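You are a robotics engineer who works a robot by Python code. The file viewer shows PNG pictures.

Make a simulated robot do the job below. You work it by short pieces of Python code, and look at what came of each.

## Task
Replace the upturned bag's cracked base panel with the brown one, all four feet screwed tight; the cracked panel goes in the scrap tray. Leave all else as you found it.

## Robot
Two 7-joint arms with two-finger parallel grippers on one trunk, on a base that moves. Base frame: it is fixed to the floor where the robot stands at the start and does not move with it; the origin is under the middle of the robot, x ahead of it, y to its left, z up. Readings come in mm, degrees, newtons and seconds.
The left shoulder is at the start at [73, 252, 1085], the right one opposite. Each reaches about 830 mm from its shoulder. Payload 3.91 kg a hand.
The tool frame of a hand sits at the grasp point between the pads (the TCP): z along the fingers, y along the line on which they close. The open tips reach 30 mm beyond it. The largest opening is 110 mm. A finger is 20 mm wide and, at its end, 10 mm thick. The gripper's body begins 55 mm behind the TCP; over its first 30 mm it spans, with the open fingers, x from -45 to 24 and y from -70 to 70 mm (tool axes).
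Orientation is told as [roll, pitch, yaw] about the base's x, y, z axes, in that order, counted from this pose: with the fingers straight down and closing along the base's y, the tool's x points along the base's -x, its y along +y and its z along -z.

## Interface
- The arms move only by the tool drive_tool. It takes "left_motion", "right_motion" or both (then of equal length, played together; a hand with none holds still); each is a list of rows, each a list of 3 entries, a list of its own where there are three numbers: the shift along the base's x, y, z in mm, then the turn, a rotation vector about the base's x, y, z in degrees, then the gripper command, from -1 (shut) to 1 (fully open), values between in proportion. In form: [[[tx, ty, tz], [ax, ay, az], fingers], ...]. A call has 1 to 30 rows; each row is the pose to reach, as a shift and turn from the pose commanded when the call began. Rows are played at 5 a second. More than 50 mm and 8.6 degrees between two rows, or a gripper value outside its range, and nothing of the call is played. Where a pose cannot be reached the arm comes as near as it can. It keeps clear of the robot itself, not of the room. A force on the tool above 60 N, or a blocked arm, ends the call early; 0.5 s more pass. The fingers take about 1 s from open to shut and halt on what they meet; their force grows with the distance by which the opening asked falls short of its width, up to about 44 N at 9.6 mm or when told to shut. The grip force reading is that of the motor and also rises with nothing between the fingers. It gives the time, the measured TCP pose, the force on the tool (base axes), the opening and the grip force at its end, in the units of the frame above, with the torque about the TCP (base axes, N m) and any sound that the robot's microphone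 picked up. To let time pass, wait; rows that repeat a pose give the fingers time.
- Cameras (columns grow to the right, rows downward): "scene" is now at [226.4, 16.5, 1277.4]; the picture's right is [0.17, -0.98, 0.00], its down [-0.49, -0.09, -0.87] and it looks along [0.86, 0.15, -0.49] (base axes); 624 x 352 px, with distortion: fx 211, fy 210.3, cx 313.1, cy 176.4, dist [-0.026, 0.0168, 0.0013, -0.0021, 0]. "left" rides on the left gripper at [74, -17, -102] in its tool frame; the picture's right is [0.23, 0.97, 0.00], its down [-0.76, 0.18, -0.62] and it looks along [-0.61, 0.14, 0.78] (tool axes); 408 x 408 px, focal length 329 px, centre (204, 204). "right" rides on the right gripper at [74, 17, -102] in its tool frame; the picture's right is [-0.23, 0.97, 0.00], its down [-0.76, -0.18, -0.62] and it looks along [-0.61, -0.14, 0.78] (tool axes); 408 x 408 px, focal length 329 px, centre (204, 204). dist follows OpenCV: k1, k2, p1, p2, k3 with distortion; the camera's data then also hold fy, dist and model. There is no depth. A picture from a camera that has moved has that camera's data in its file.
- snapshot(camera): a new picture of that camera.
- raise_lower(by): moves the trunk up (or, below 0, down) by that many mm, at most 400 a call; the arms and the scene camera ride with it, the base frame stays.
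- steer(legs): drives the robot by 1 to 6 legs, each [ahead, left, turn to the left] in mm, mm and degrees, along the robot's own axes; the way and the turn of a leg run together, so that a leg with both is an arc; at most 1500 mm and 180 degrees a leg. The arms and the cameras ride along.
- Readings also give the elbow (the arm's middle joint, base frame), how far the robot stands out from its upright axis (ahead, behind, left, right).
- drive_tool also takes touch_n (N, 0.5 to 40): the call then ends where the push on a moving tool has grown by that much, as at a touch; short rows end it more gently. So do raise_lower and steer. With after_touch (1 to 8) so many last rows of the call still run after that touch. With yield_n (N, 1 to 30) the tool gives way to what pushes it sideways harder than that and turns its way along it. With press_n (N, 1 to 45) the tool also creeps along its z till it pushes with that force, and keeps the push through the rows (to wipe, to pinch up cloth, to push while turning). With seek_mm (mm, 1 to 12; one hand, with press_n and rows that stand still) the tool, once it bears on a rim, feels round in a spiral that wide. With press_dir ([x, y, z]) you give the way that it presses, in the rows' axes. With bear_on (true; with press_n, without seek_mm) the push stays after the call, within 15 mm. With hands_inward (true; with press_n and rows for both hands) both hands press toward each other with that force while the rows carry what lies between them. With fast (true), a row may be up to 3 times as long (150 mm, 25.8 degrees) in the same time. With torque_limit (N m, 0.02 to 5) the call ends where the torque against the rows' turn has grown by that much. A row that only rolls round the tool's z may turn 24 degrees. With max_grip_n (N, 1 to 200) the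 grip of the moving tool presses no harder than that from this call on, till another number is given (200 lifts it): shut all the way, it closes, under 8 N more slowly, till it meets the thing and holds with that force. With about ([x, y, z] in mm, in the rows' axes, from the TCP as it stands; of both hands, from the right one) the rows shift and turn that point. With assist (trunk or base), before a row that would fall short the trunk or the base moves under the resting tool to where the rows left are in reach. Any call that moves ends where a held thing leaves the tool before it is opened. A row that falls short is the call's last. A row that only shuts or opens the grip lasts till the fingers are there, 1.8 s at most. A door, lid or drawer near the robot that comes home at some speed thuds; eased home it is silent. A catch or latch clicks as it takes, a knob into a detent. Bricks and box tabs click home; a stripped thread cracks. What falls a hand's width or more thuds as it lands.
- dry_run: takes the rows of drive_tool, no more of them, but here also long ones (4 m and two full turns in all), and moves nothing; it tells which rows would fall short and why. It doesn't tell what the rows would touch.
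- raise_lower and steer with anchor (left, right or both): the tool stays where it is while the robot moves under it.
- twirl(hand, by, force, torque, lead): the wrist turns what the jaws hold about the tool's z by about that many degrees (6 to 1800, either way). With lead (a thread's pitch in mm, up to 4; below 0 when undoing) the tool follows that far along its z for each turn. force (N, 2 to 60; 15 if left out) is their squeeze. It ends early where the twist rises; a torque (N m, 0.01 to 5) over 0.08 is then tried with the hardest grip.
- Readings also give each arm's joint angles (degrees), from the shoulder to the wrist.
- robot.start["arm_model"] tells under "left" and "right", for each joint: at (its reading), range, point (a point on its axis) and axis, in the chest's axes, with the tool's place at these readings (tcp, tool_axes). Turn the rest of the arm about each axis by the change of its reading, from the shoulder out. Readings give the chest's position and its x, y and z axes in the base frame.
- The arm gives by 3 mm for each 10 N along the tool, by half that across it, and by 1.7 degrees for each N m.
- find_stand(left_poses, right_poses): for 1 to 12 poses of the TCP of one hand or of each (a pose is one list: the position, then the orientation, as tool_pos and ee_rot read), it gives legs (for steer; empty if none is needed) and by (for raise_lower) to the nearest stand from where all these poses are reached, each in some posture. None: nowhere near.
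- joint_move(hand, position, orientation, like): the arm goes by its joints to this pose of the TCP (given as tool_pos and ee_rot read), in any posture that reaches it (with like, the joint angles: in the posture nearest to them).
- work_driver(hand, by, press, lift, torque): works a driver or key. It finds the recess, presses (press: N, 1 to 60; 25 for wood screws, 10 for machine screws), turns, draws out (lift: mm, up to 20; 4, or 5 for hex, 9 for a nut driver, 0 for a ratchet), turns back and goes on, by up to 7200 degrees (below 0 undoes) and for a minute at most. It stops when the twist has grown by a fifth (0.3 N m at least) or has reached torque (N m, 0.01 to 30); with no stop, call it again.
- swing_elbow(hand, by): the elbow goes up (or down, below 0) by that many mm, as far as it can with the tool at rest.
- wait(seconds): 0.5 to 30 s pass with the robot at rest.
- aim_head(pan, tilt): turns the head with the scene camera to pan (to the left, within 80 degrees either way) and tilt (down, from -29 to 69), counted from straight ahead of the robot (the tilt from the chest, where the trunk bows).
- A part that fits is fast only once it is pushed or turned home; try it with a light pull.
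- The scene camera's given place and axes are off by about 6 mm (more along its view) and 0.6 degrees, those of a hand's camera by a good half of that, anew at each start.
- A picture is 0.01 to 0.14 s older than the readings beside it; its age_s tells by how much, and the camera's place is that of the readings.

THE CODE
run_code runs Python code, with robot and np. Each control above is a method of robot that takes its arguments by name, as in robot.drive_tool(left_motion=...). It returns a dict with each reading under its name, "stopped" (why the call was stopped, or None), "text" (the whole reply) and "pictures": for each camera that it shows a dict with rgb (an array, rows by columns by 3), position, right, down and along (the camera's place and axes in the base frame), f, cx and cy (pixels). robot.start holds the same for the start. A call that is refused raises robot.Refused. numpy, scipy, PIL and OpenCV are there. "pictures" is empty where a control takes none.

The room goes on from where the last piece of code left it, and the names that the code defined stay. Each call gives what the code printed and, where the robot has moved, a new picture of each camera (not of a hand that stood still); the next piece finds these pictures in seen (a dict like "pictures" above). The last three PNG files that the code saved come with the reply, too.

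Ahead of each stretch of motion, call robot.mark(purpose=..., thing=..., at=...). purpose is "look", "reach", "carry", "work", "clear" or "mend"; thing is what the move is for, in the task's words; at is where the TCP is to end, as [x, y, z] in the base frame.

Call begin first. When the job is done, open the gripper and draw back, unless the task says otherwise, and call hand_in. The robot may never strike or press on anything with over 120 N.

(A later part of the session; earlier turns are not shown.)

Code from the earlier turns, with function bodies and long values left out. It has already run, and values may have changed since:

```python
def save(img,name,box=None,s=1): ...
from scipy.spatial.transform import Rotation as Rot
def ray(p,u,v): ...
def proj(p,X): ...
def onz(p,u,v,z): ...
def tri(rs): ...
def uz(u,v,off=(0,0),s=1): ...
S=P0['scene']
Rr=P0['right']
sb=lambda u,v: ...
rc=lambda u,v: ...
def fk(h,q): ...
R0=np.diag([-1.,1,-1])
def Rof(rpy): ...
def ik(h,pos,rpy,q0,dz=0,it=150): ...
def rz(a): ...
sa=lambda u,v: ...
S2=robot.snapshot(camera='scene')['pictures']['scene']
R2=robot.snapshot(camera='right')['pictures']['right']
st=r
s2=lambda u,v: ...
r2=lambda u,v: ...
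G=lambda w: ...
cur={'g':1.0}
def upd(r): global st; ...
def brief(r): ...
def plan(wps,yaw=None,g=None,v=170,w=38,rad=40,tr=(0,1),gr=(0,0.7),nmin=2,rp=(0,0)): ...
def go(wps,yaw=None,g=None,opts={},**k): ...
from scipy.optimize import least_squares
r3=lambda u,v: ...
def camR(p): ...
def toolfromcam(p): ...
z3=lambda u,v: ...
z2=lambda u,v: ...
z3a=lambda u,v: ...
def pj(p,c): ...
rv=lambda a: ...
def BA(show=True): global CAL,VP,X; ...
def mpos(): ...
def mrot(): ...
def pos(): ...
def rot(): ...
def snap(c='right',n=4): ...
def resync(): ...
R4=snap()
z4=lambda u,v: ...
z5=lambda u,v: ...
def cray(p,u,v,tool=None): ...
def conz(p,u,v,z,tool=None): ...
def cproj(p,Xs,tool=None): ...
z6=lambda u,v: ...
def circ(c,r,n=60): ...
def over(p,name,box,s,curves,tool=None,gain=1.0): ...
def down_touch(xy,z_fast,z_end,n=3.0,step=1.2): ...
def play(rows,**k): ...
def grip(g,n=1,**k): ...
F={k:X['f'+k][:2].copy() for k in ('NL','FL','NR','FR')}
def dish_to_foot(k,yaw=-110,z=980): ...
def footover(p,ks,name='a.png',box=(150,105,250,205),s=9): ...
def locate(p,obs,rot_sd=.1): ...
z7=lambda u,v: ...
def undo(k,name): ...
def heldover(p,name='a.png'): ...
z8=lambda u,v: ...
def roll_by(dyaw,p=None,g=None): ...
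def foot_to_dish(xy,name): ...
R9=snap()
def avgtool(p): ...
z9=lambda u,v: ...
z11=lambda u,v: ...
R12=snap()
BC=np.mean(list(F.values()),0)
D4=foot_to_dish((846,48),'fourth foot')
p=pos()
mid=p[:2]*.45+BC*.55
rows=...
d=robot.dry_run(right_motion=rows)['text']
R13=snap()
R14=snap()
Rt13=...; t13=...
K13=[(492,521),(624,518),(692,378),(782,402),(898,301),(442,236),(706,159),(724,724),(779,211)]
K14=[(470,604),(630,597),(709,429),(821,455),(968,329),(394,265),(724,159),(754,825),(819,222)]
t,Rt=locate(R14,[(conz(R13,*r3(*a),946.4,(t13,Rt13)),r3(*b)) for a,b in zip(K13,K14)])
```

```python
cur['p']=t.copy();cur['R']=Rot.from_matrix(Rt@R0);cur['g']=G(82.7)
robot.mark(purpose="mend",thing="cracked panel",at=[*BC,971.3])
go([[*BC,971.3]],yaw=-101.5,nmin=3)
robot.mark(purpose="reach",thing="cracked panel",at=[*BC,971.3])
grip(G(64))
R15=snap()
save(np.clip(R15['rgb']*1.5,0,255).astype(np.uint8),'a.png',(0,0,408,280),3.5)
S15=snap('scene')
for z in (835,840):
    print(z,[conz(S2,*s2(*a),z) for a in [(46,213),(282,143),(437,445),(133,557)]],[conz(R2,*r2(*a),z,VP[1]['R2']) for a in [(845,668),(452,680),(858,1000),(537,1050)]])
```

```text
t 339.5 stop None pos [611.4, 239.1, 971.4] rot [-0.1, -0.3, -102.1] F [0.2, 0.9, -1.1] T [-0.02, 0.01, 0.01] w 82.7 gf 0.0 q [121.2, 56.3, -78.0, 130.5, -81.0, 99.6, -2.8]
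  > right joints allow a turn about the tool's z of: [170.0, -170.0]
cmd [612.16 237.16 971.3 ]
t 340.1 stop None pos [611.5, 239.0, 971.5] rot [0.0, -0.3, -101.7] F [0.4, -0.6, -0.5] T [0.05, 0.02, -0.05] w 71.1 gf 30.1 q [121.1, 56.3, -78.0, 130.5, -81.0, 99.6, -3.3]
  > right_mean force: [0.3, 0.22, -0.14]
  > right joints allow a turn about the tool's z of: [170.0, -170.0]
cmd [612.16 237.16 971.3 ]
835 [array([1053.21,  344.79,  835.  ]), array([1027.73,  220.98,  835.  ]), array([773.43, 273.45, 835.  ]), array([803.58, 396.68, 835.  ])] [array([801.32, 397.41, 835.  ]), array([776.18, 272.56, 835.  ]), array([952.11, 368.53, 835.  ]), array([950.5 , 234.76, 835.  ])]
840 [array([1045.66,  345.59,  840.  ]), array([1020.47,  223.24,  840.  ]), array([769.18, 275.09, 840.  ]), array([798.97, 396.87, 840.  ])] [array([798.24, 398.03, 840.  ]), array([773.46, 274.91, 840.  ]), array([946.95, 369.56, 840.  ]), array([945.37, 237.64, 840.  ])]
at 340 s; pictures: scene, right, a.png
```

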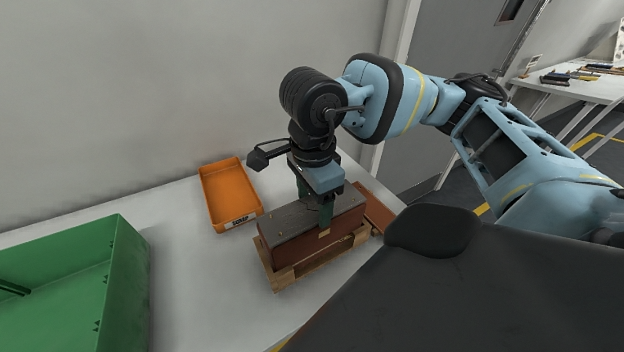

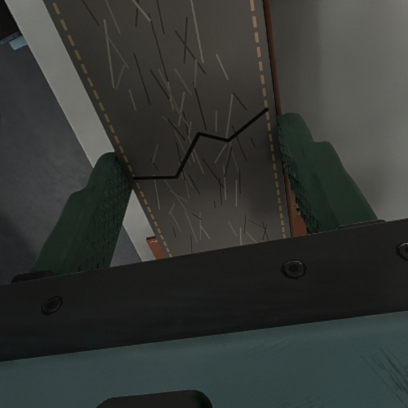

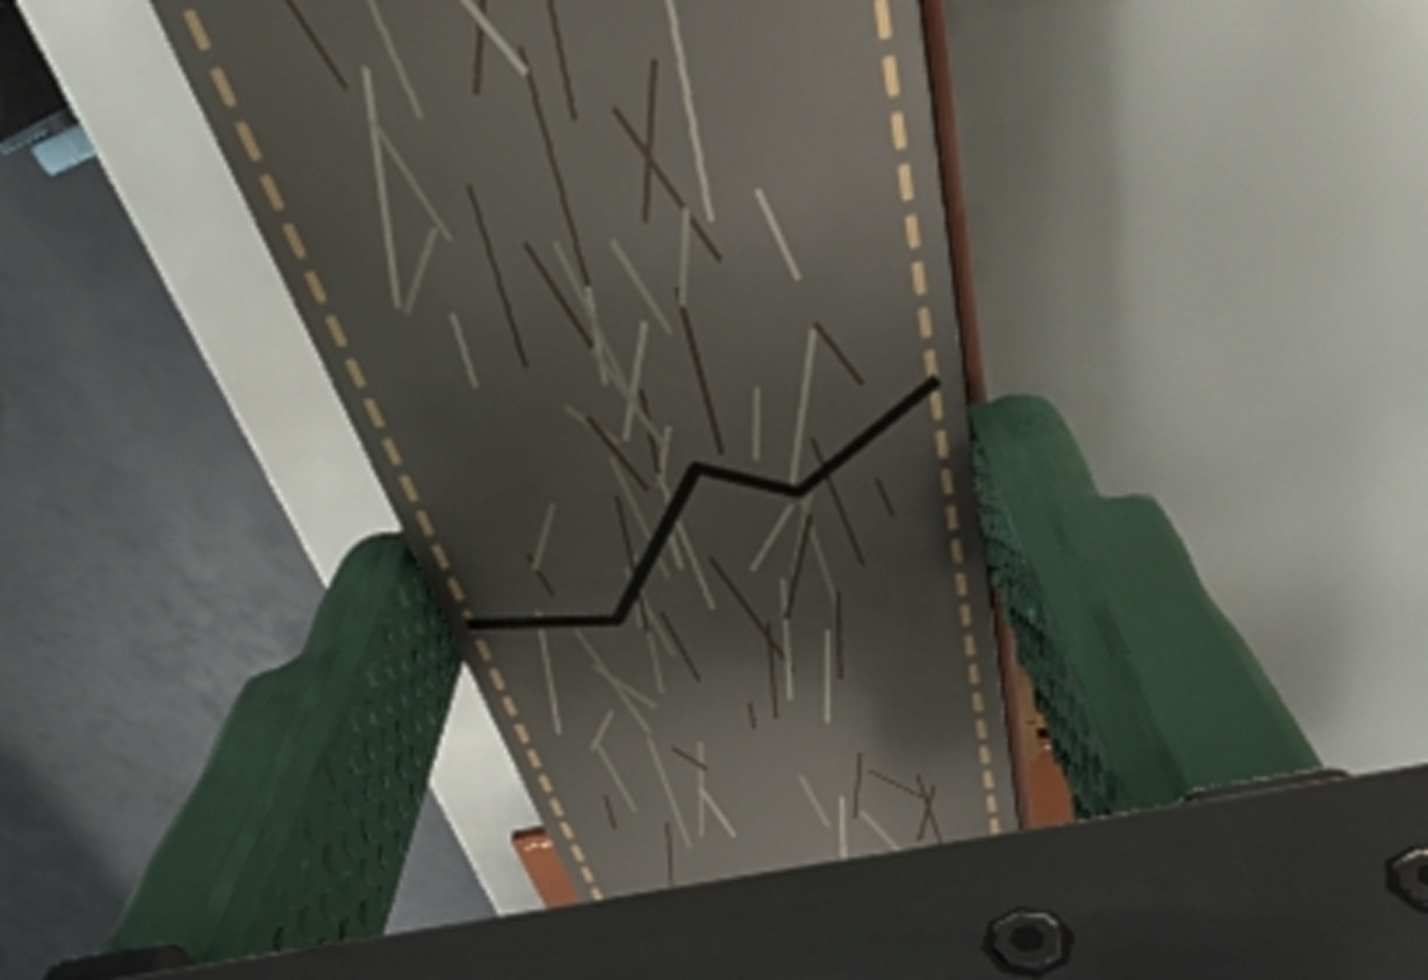

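```python
TR=np.array([904,311.3])
robot.mark(purpose="carry",thing="cracked panel to the scrap tray",at=[*TR,836])
r=play([[[0,0,z],[0,0,0],G(62)] for z in (2,5,9,13,17)],touch_n=8)
assert not r['stopped']
p=pos()
rows=plan([[p[0],p[1],1020],[830,292,1005],[*TR,940],[*TR,890]],yaw=-11.7,tr=(0.08,0.8),rad=30,v=140)
d=robot.dry_run(right_motion=rows)['text'];print(len(rows),d);assert 'every row' in d
play(rows)
R16=snap();S16=snap('scene')
save(np.clip(R16['rgb']*1.3,0,255).astype(np.uint8),'a.png',(0,0,408,280),3.5)
save(S16['rgb'],'b.png',(180,120,400,280),6)
```

```text
t 341.6 stop None pos [610.8, 236.9, 988.0] rot [0.0, -0.3, -101.7] F [0.3, 0.7, -0.4] T [0.01, 0.03, -0.02] w 70.9 gf 43.4 q [122.8, 56.1, -76.4, 129.8, -78.4, 101.4, -3.3]
  > right joints allow a turn about the tool's z of: [170.0, -170.0]
cmd [612.16 237.16 988.3 ]
21 every row is in reach
t 346.3 stop None pos [900.6, 311.8, 891.1] rot [-0.1, -0.1, -12.3] F [-0.5, 0.1, -0.8] T [0.0, -0.02, -0.01] w 70.9 gf 42.8 q [116.6, 12.8, -85.1, 45.9, -95.4, 90.6, -134.8]
  > right joints allow a turn about the tool's z of: [310.0, -30.0]
cmd [904.  311.3 890. ]
at 346 s; pictures: scene, right, a.png, b.png
```

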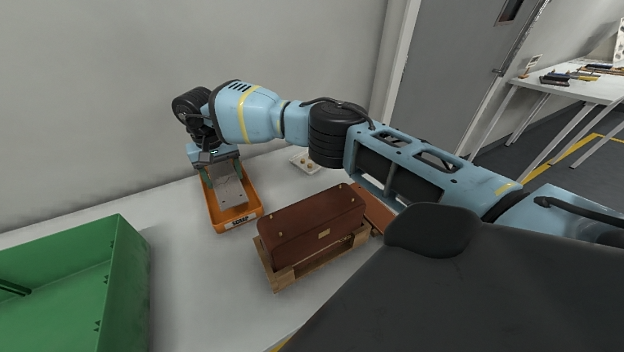

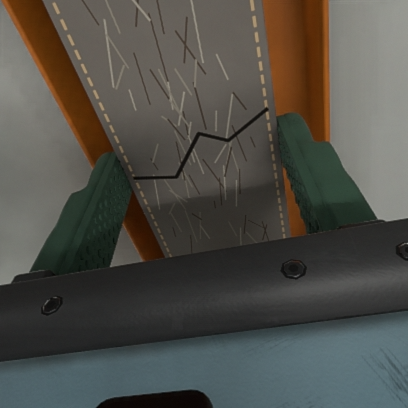

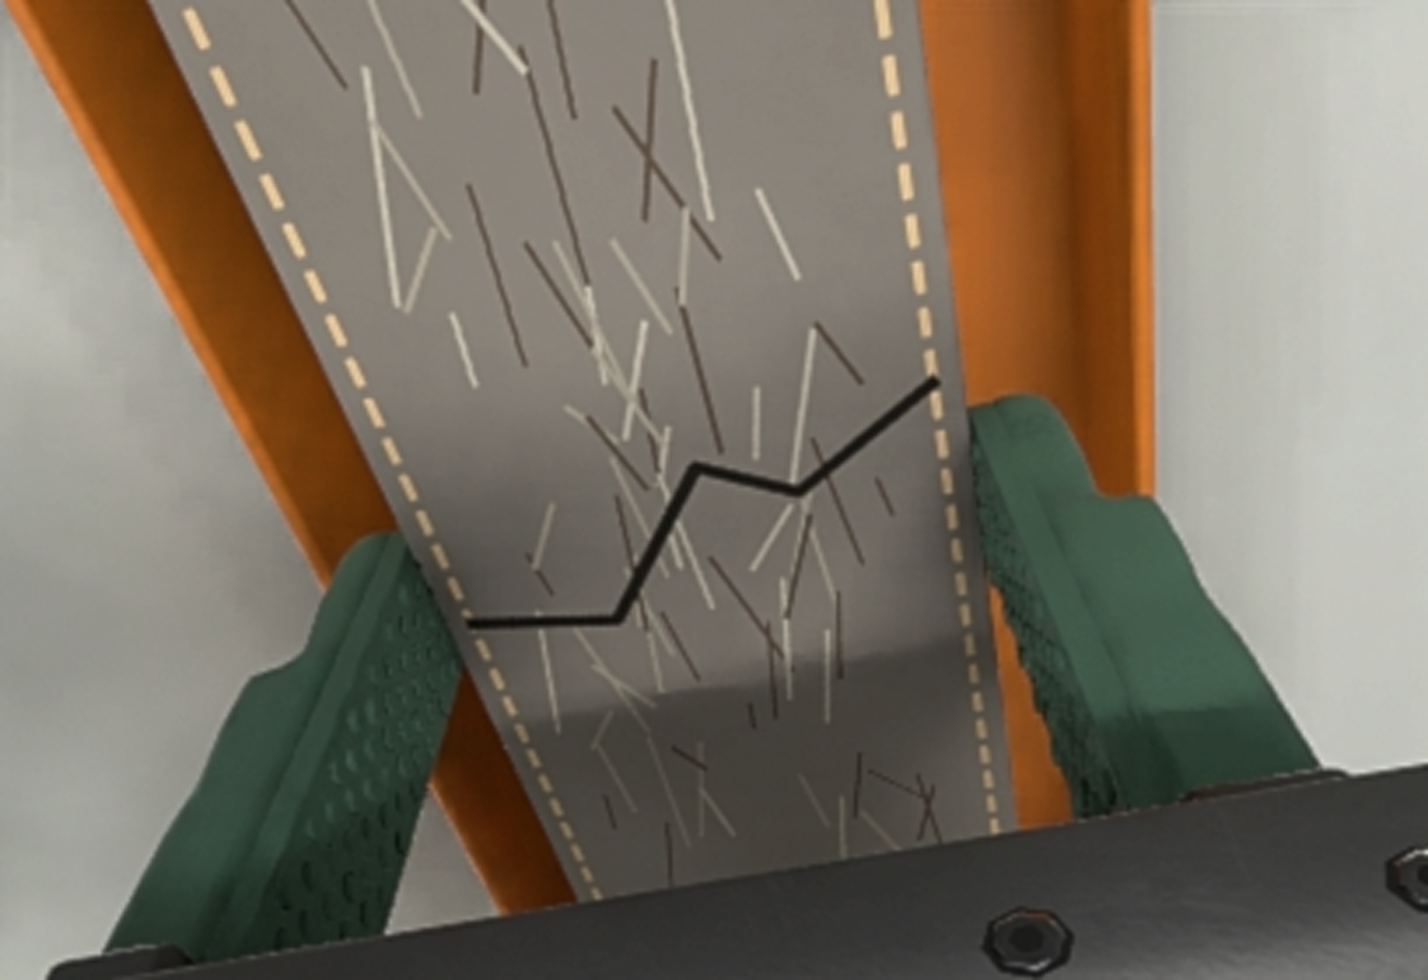

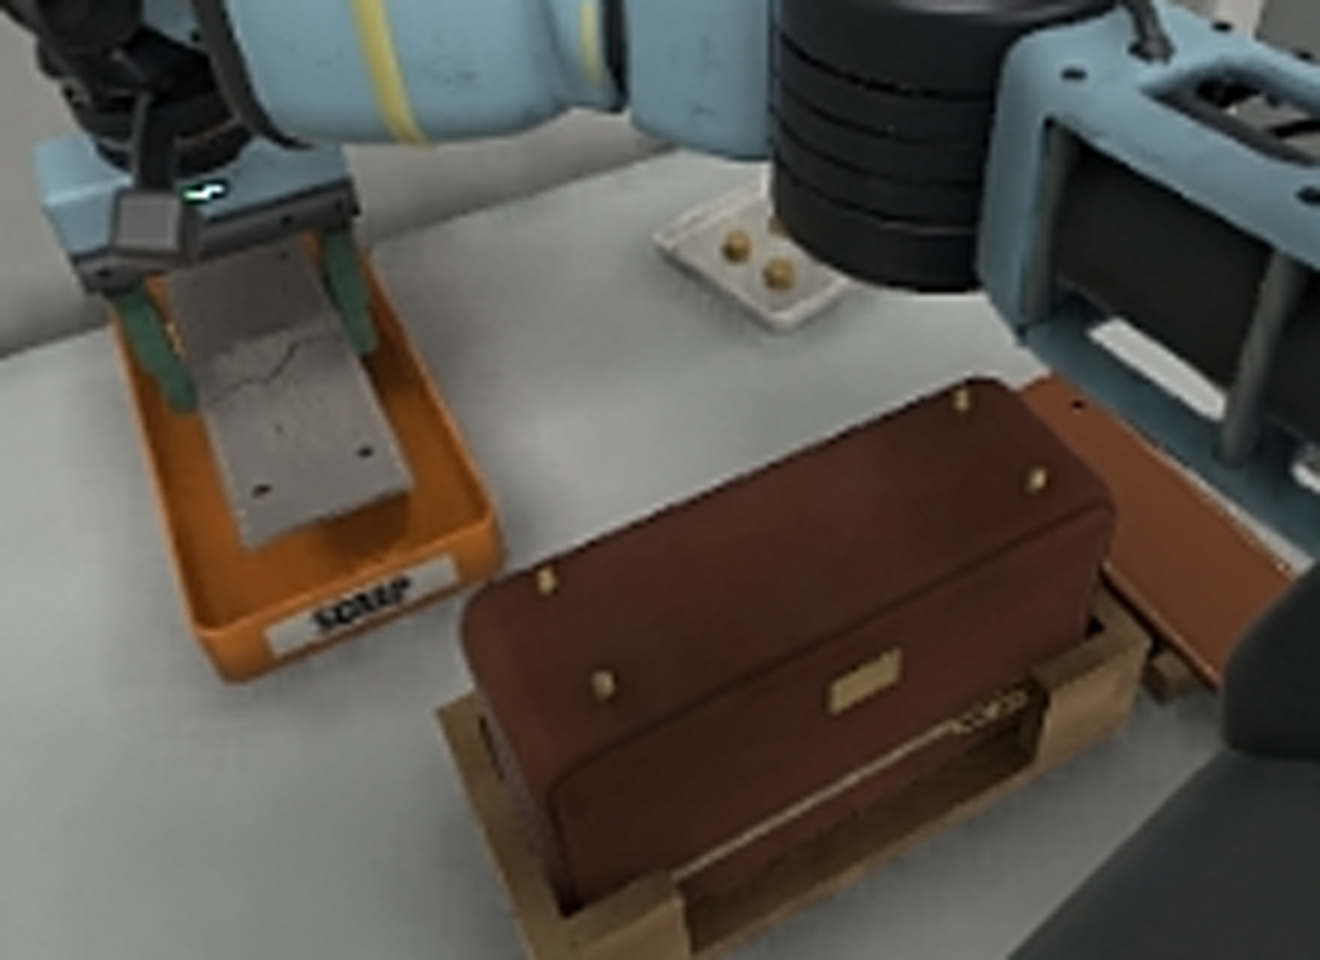

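```python
print(st['right_elbow'],st['chest position'],st['trunk travel left (down, up)'])
s16=lambda u,v:uz(u,v,(180,120),6)
print('panel near corners',conz(S16,*s16(251,544),866),conz(S16,*s16(414,486),866))
print('tray near corners',conz(S16,*s16(198,635),840),conz(S16,*s16(497,520),840))
o,d=cray(S16,*s16(920,292));e=np.array(st['right_elbow']);print('elbow outline distance',np.linalg.norm(np.cross(e-o,d)),cproj(S16,e))
for k,a in (('NL',(602,676)),('FL',(545,572)),('NR',(1039,471)),('FR',(962,391))): print(k,conz(S16,*s16(*a),950.7),F[k])
```

```text
[623.4, 171.8, 1080.6] [277.6, 467.5, 1107.1] [-360.0, 154.0]
panel near corners [803.12 365.36 866.  ] [787.2 300.1 866. ]
tray near corners [797.42 398.24 840.  ] [769.22 275.25 840.  ]
elbow outline distance 58.53427386581174 [[336.  134.7]]
NL [605.49 318.59 950.7 ] [606.3  319.55]
FL [648.68 310.29 950.7 ] [649.5 310.5]
NR [573.64 161.49 950.7 ] [574.85 163.7 ]
FR [617.72 152.57 950.7 ] [618.  154.9]
at 346 s; pictures: none, as the robot has not moved
```

```python
go([[*TR,850]],v=80)
r=down_touch(TR,842,826)
print(st['right_elbow'])
assert pos()[2]<840 and r['stopped']
robot.mark(purpose="clear",thing="cracked panel",at=[*TR,900])
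grip(G(83))
def onx(p,u,v,x):
    o,d=cray(p,u,v);return o+d*(x-o[0])/d[0]
T0=np.array([429.3,-45.8,1091.7])
for n,a,x in [('blue FL bottom',(876,447),405),('blue FL top',(884,357),405),('blue FR bottom',(1180,472),405),('blue FR top',(1193,412),405),('rail L',(874,487),405),('rail R',(1168,508),405),('carriage L',(838,470),419),('carr R',(1188,500),419),('wrist left',(969,130),429)]:
    print(n,onx(S,*rc(*a),x)-T0)
u_=np.array([np.cos(np.radians(-10.2)),np.sin(np.radians(-10.2))]);v_=np.array([-u_[1],u_[0]]);PC=np.array([579.3,51.8])
t12=avgtool(R12);t9=avgtool(R9)
c,e=tri([cray(R12,*r3(353,469),t12),cray(R9,*z9(1168,243),t9)]);print('cradle top far right',c,e,(c[:2]-PC)@u_,(c[:2]-PC)@v_)
for z in (925,935):
    c=conz(R12,*r3(450,440),z,t12);print('bag end',c,(c[:2]-PC)@v_)
for a in [(680,243),(882,240),(660,437)]:
    c=conz(Rr,*rc(*a),818,VP[1]['R0']);print('stick',(c[:2]-PC)@u_,(c[:2]-PC)@v_)
```

```text
t 347.6 stop None pos [901.7, 312.4, 849.9] rot [-0.1, 0.0, -12.3] F [0.9, -0.2, -0.2] T [0.0, -0.02, -0.02] w 70.9 gf 42.8 q [113.1, 12.0, -86.1, 43.8, -96.6, 86.9, -135.9]
  > right joints allow a turn about the tool's z of: [310.0, -30.0]
cmd [904.  311.3 850. ]
t 350.5 stop stopped in row 12 (right hand): the force on the tool changed by as much as was asked; the commanded pose now lies on the row's line, as far along as the tool got pos [902.7, 311.9, 833.5] rot [0.0, -0.1, -12.3] F [0.4, 0.0, -0.2] T [0.02, 0.0, 0.02] w 70.9 gf 43.2 q [111.8, 11.1, -86.4, 42.1, -97.0, 85.4, -136.7]
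  > right joints allow a turn about the tool's z of: [310.0, -30.0]
  > stopped in row 12 (right hand): the force on the tool changed by as much as was asked; the commanded pose now lies on the row's line, as far along as the tool got
resync [902.61 312.   834.87] [ -0.02  -0.1  -12.31]
cmd [904.   311.3  834.87]
[622.9, 181.5, 1053.3]
t 351.0 stop None pos [902.7, 311.9, 833.5] rot [0.0, -0.1, -12.3] F [-0.3, 0.4, 0.1] T [0.01, 0.02, 0.01] w 82.8 gf 0.0 q [111.8, 11.2, -86.4, 42.1, -97.0, 85.4, -136.7]
  > right_mean force: [0.2, -0.3, 0.06]
  > right joints allow a turn about the tool's z of: [310.0, -30.0]
cmd [904.   311.3  834.87]
blue FL bottom [-24.3   55.4   78.35]
blue FL top [-24.3   55.71 116.52]
blue FR bottom [-24.3  -56.09  79.59]
blue FR top [-24.3  -51.99 104.01]
rail L [-24.3   54.58  59.  ]
rail R [-24.3  -57.41  63.23]
carriage L [-10.3   70.89  56.72]
carr R [-10.3  -72.    58.95]
wrist left [ -0.3   34.55 189.37]
cmd [574.71 162.25 987.96] read [574.8 163.5 987.4] cam [574.61 161.01 988.52]
cmd [616.62 153.66 981.  ] read [615.8 154.5 979.8] cam [616.98 153.22 982.06]
cradle top far right [638.68 105.8  862.13] [0.11, 0.11] 48.874941726107785 63.65948211617569
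bag end [590.98 126.83 925.  ] 75.90728477866894
bag end [585.71 127.31 935.  ] 75.44857796588633
stick -60.36748320501566 -45.79915370958487
stick -56.36817916422268 47.782121025061436
stick 47.65787659899 -49.1400379476358
at 351 s; pictures: scene, right
```

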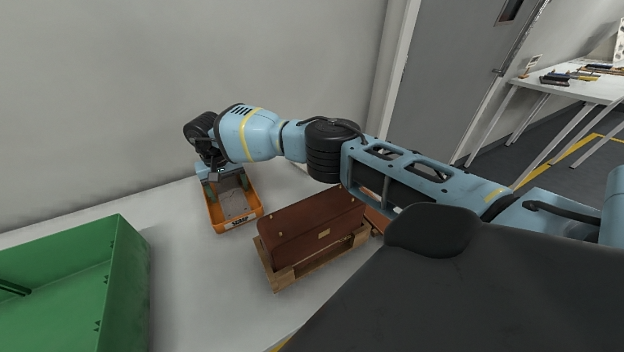

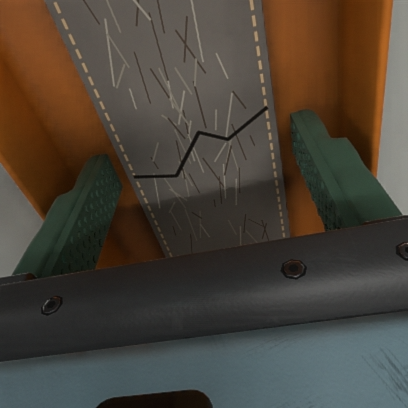

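```python
GP=PC-32*u_
p=pos()
rows=plan([[p[0],p[1],910],[760,205,1012],[*GP,1018],[*GP,915]],yaw=-10.2,rad=40,v=190)
d=robot.dry_run(right_motion=rows)['text'];print(len(rows),d);assert 'every row' in d
robot.mark(purpose="reach",thing="brown panel",at=[*GP,848])
play(rows)
R17=snap();S17=snap('scene')
save(np.clip(R17['rgb']*1.3,0,255).astype(np.uint8),'a.png',(0,0,408,280),3.5)
save(S17['rgb'],'b.png',(180,120,400,280),6)
```

```text
21 every row is in reach
t 355.6 stop None pos [546.2, 57.6, 912.3] rot [0.1, -0.3, -10.6] F [0.4, 0.2, -0.5] T [0.0, 0.03, 0.01] w 82.8 gf 0.0 q [110.4, 95.7, -79.6, 136.2, -88.8, 89.9, -128.7]
  > right joints allow a turn about the tool's z of: [300.0, -40.0]
cmd [547.81  57.47 915.  ]
at 356 s; pictures: scene, right, a.png, b.png
```

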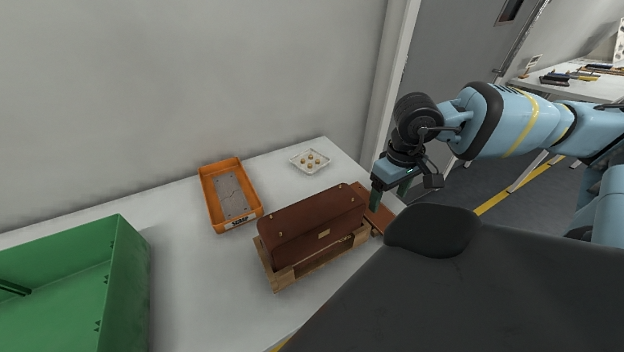

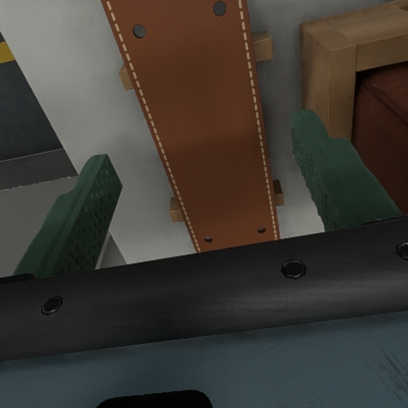

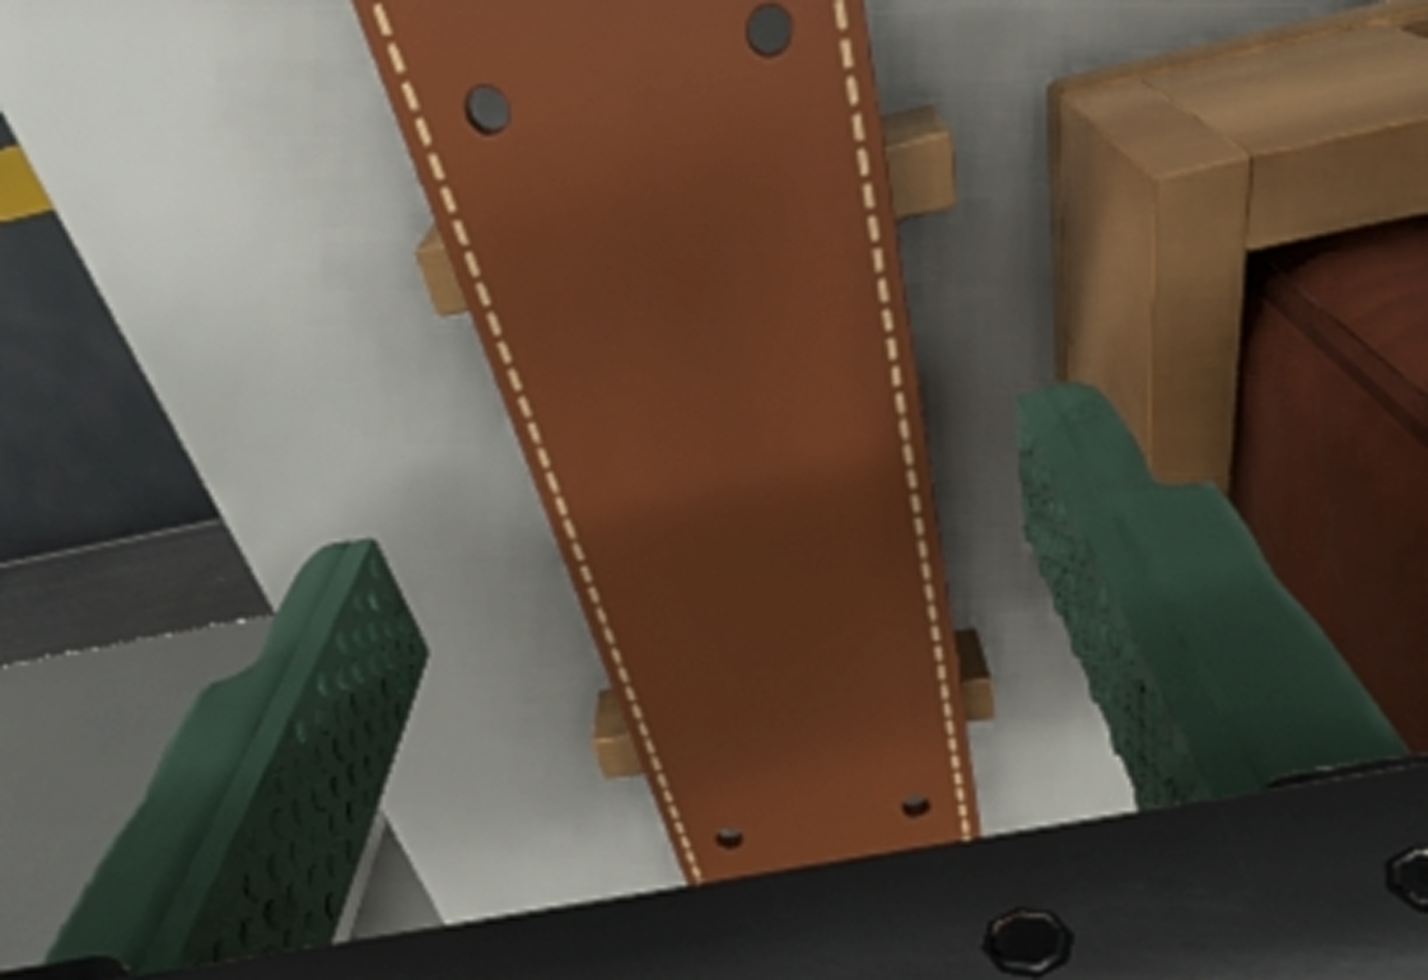

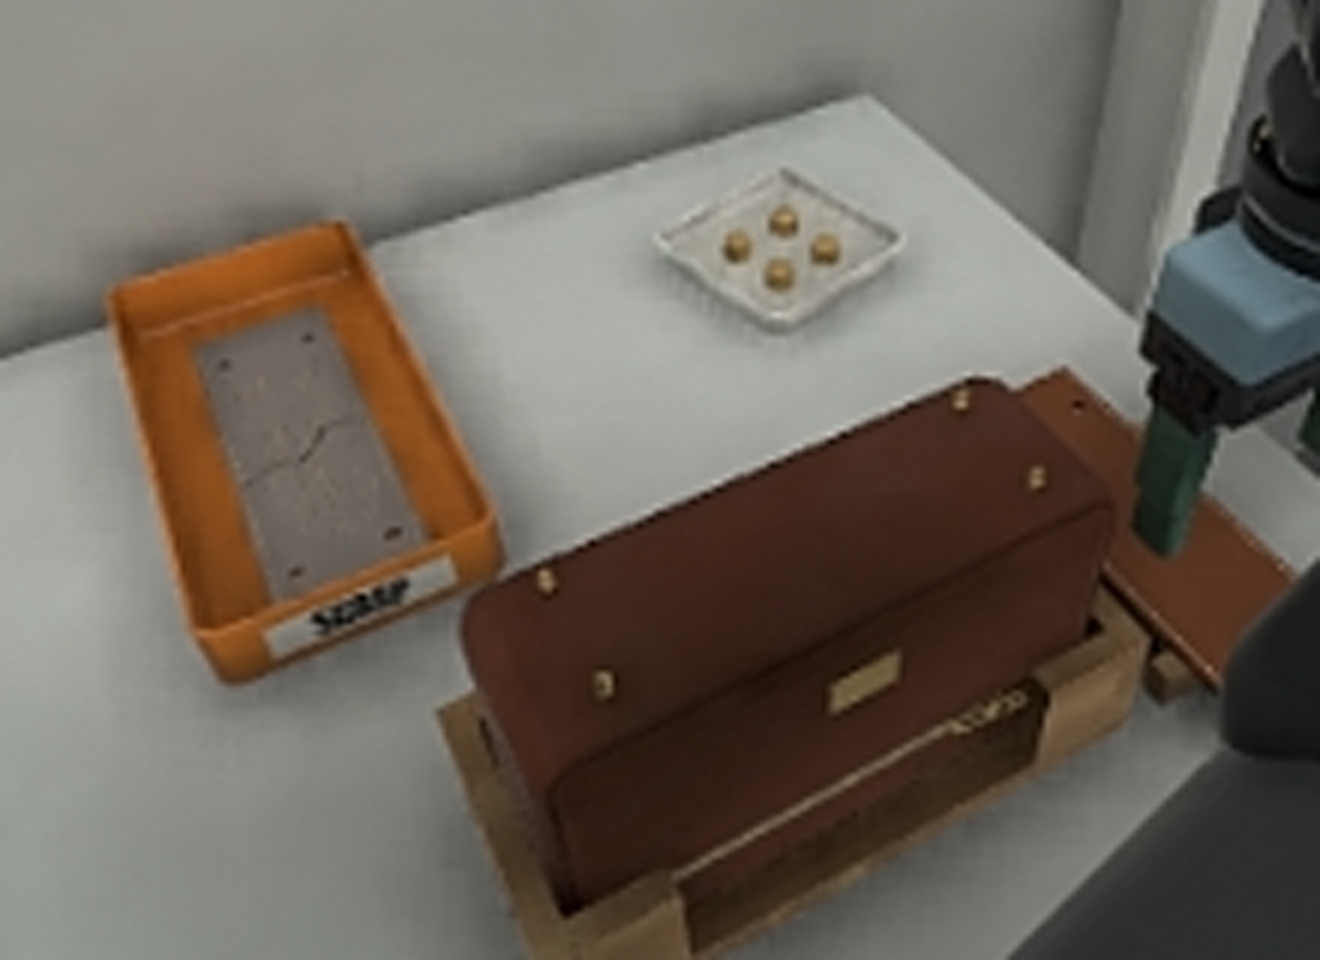

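```python
HL,HW=79.4,22.07
def panelpts(x,loc):
    return np.array(x[:3])+np.atleast_2d(loc)@rz(x[3]).T
t17=avgtool(R17)
H=np.array([[-HL,-HW,0],[-HL,HW,0],[HL,-HW,0],[HL,HW,0]])
U=np.array([r3(487,109),r3(769,29),r3(728.5,837.5),r3(915.5,805)])
so=least_squares(lambda x:(cproj(R17,panelpts(x,H),t17)-U).ravel(),[579,52,822,-10]);print(so.x,so.fun)
PX=so.x
for a in [(351,0),(688,885),(861,0),(977,838)]:
    c=conz(R17,*r3(*a),PX[2],t17);print('edge',rz(-PX[3])@(c-PX[:3]))
c=conz(R17,*r3(1156,180),PX[2]+40,t17);print('cradle',rz(-PX[3])@(c-PX[:3]))
for off in (32,35):
    g=panelpts(PX,[-off,0,25])[0];print(g,cproj(R17,panelpts(PX,H),(g,Rof([0,0,PX[3]]))))
```

```text
cmd [547.81  57.47 915.  ] read [546.2  57.6 912.3] cam [545.89  57.38 915.58]
[579.49  51.19 824.89 -10.11] [-0.51  0.15  0.5   0.06 -0.08 -0.14  0.06 -0.18]
edge [-97.36 -35.68   0.  ]
edge [ 93.02 -35.39   0.  ]
edge [-79.87  35.4    0.  ]
edge [93.58 34.61  0.  ]
cradle [-57.96  64.83  40.  ]
[547.99  56.8  849.89] [[111.8   63.18]
 [227.93  32.93]
 [207.45 306.02]
 [273.98 296.85]]
[545.04  57.33 849.89] [[114.97  71.24]
 [229.5   41.89]
 [208.46 308.58]
 [274.45 299.55]]
at 356 s; pictures: none, as the robot has not moved
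```

```python
cur['p']=t17[0].copy();cur['R']=Rot.from_matrix(t17[1]@R0)
g=panelpts(PX,[-32,0,25.3])[0]
go([[g[0],g[1],885],g],yaw=PX[3],g=G(81),v=70)
R18=snap()
save(np.clip(R18['rgb']*1.3,0,255).astype(np.uint8),'a.png',(0,0,408,280),3.5)
```

```text
t 357.1 stop None pos [546.9, 60.0, 848.8] rot [-0.1, -0.1, -10.1] F [0.3, 0.2, 0.2] T [-0.01, 0.0, 0.02] w 79.8 gf 0.0 q [102.4, 94.2, -85.7, 134.9, -98.6, 79.8, -128.3]
  > right joints allow a turn about the tool's z of: [300.0, -40.0]
cmd [547.99  56.8  850.19]
at 357 s; pictures: scene, right, a.png
```

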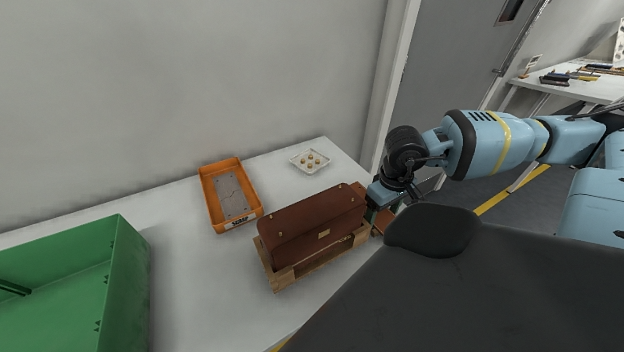

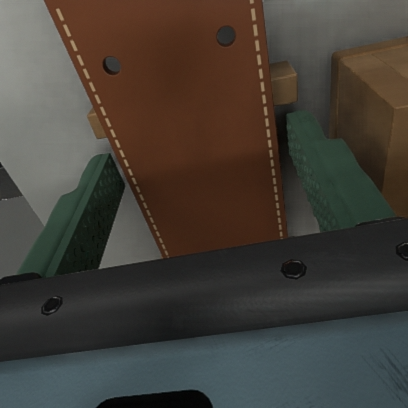

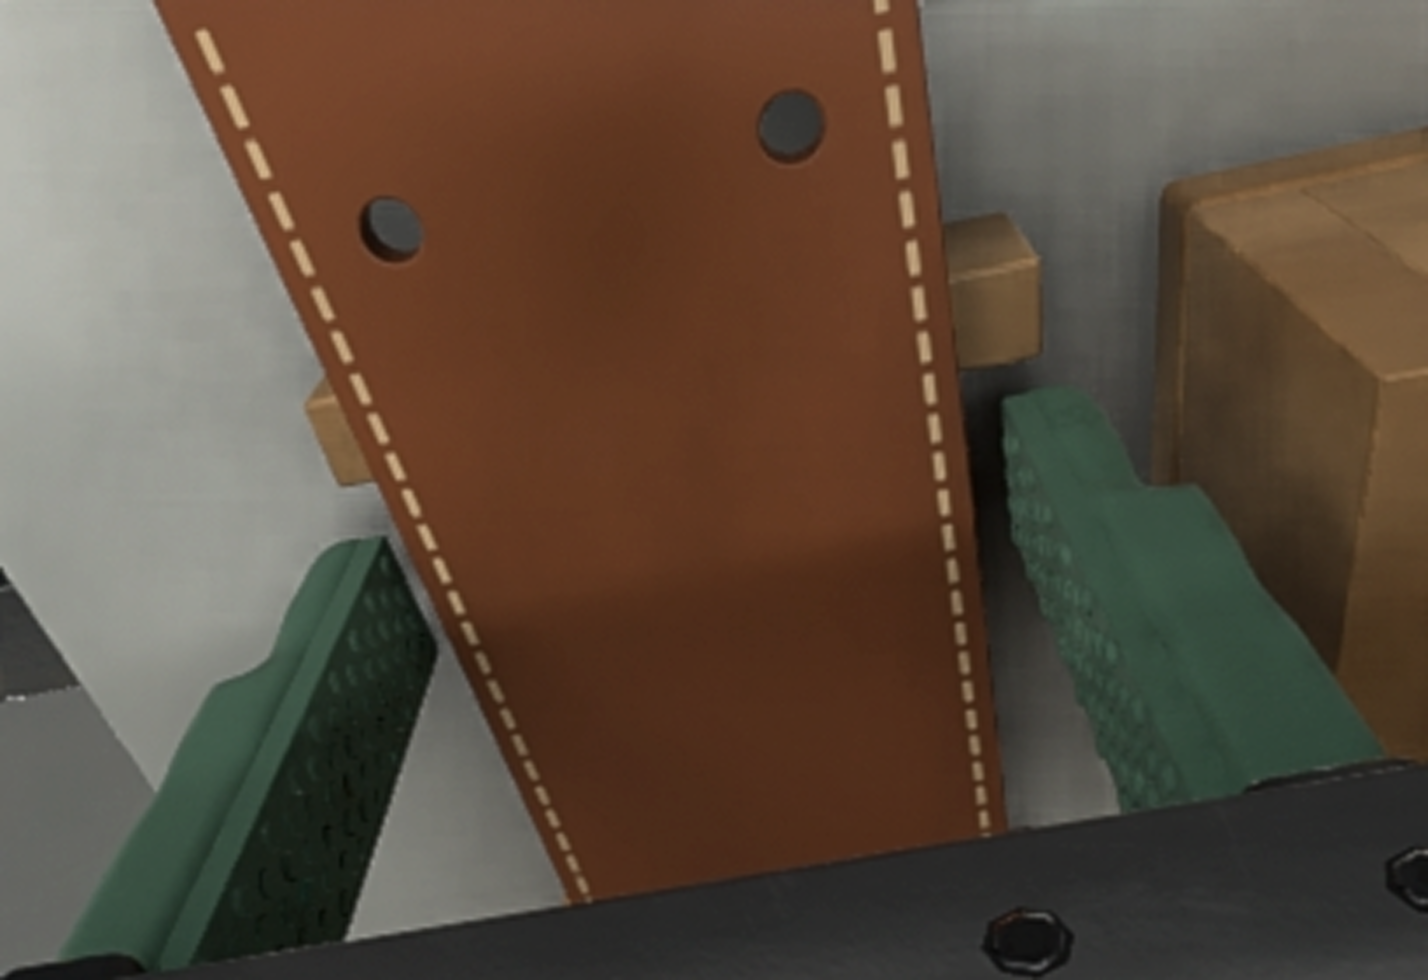

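```python
from scipy import ndimage as ndi
TOOL0=(np.zeros(3),R0)   # tool at origin, yaw 0
def stitches(p,z=-25):
    gch=p['rgb'][:,:,1].astype(float);out=[]
    for sgn in (-1,1):
        P=[];W=[]
        for x in np.arange(-45,45,.5):
            ys=sgn*32.4+np.arange(-2.2,2.21,.1)
            uv=cproj(p,np.c_[x+0*ys,ys,z+0*ys],TOOL0)
            v=ndi.map_coordinates(gch,uv[:,::-1].T,order=1)
            if v.max()-np.median(v)>25 and 5<v.argmax()<39:
                w=np.clip(v-(v.max()+np.median(v))/2,0,None);P.append((x,(w*ys).sum()/w.sum()))
        P=np.array(P);c=np.polyfit(*P.T,1);k=np.abs(np.polyval(c,P[:,0])-P[:,1])<.3;c=np.polyfit(*P[k].T,1);out.append(c)
    a,b=out;print('sep',round(b[1]-a[1],2),'mid',round((a[1]+b[1])/2,2),'yaw',np.degrees([a[0],b[0]]));return a,b
K15=[(468,624),(618,621),(696,466),(798,492),(937,381),(402,311),(711,218),(735,836),(799,280)]
t15,Rt15=locate(R15,[(conz(R13,*r3(*a),946.4,(t13,Rt13)),r3(*b)) for a,b in zip(K13,K15)])
stitches(R15);stitches(R16);stitches(R18)
a=conz(R18,*r3(391.5,230),-25,TOOL0);b=conz(R18,*r3(790.5,127),-25,TOOL0);print(a,b,np.linalg.norm(a-b))
```

```text
true [612.3  237.47 971.29] cmd [612.16 237.16 971.3 ] read [611.5 239.  971.5] cam [611.43 238.03 972.45] res [-0.2 -0.2  0.2 -0.4  0.   0.3  0.7  0.2  0.  -0.2 -0.3 -0.3  0.2  0.7 -0.5 -0.1 -0.2 -0.2]
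sep 64.68 mid -0.18 yaw [0.74 0.66]
sep 64.68 mid -0.18 yaw [0.73 0.66]
sep 64.69 mid -0.9 yaw [-0.12 -0.07]
[-46.69 -22.49 -25.  ] [-46.65  21.04 -25.  ] 43.53664314237799
at 357 s; pictures: none, as the robot has not moved
```

```python
play([[[-.1,-.6,0],[0,0,0],G(74)],[[-.15,-.8,0],[0,0,0],G(66)],[[-.15,-.8,0],[0,0,0],G(60)]])
assert 67<st['right_grip_width']<72.5
R19=snap();a,b=stitches(R19)
bd=(F['NL']+F['FL']-F['NR']-F['FR']);bd/=np.linalg.norm(bd);BY=np.degrees(np.arctan2(-bd[1],-bd[0]));print(BY)
tg=BC+bd*(79.4-46.7)
p=pos()
rows=plan([[p[0],p[1],1025],[*tg,1025],[*tg,988]],yaw=BY,tr=(0.36,0.92),rad=28,v=130,w=39)
d=robot.dry_run(right_motion=rows)['text'];print(len(rows),d);assert 'every row' in d
robot.mark(purpose="carry",thing="brown panel onto the bag",at=[*tg,971.3])
play(rows)
R20=snap();S20=snap('scene');stitches(R20)
save(np.clip(R20['rgb']*1.6,0,255).astype(np.uint8),'a.png',(0,0,408,280),3.5)
save(S20['rgb'],'b.png',(230,160,390,280),8)
save(np.clip(R20['rgb']*2.2,0,255).astype(np.uint8),'c.png',(90,10,250,90),9)
```

```text
t 358.2 stop None pos [546.4, 56.6, 849.7] rot [-0.1, 0.0, -10.1] F [-0.1, 0.8, 0.2] T [0.0, -0.01, -0.01] w 70.8 gf 42.8 q [102.4, 94.4, -85.6, 134.8, -98.4, 79.8, -128.7]
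  > right joints allow a turn about the tool's z of: [300.0, -40.0]
cmd [547.84  56.   850.19]
sep 64.76 mid -0.21 yaw [0.05 0.06]
-101.42663153026845
27 every row is in reach
t 364.0 stop None pos [619.4, 270.1, 986.3] rot [0.1, -0.1, -101.4] F [-0.1, -0.2, -0.8] T [0.04, 0.03, 0.01] w 70.8 gf 42.7 q [127.0, 50.3, -82.0, 127.6, -78.2, 97.8, -0.2]
  > right joints allow a turn about the tool's z of: [170.0, -170.0]
cmd [618.64 269.21 988.  ]
sep 64.76 mid -0.21 yaw [0.05 0.05]
at 364 s; pictures: scene, right, a.png, b.png, c.png
```

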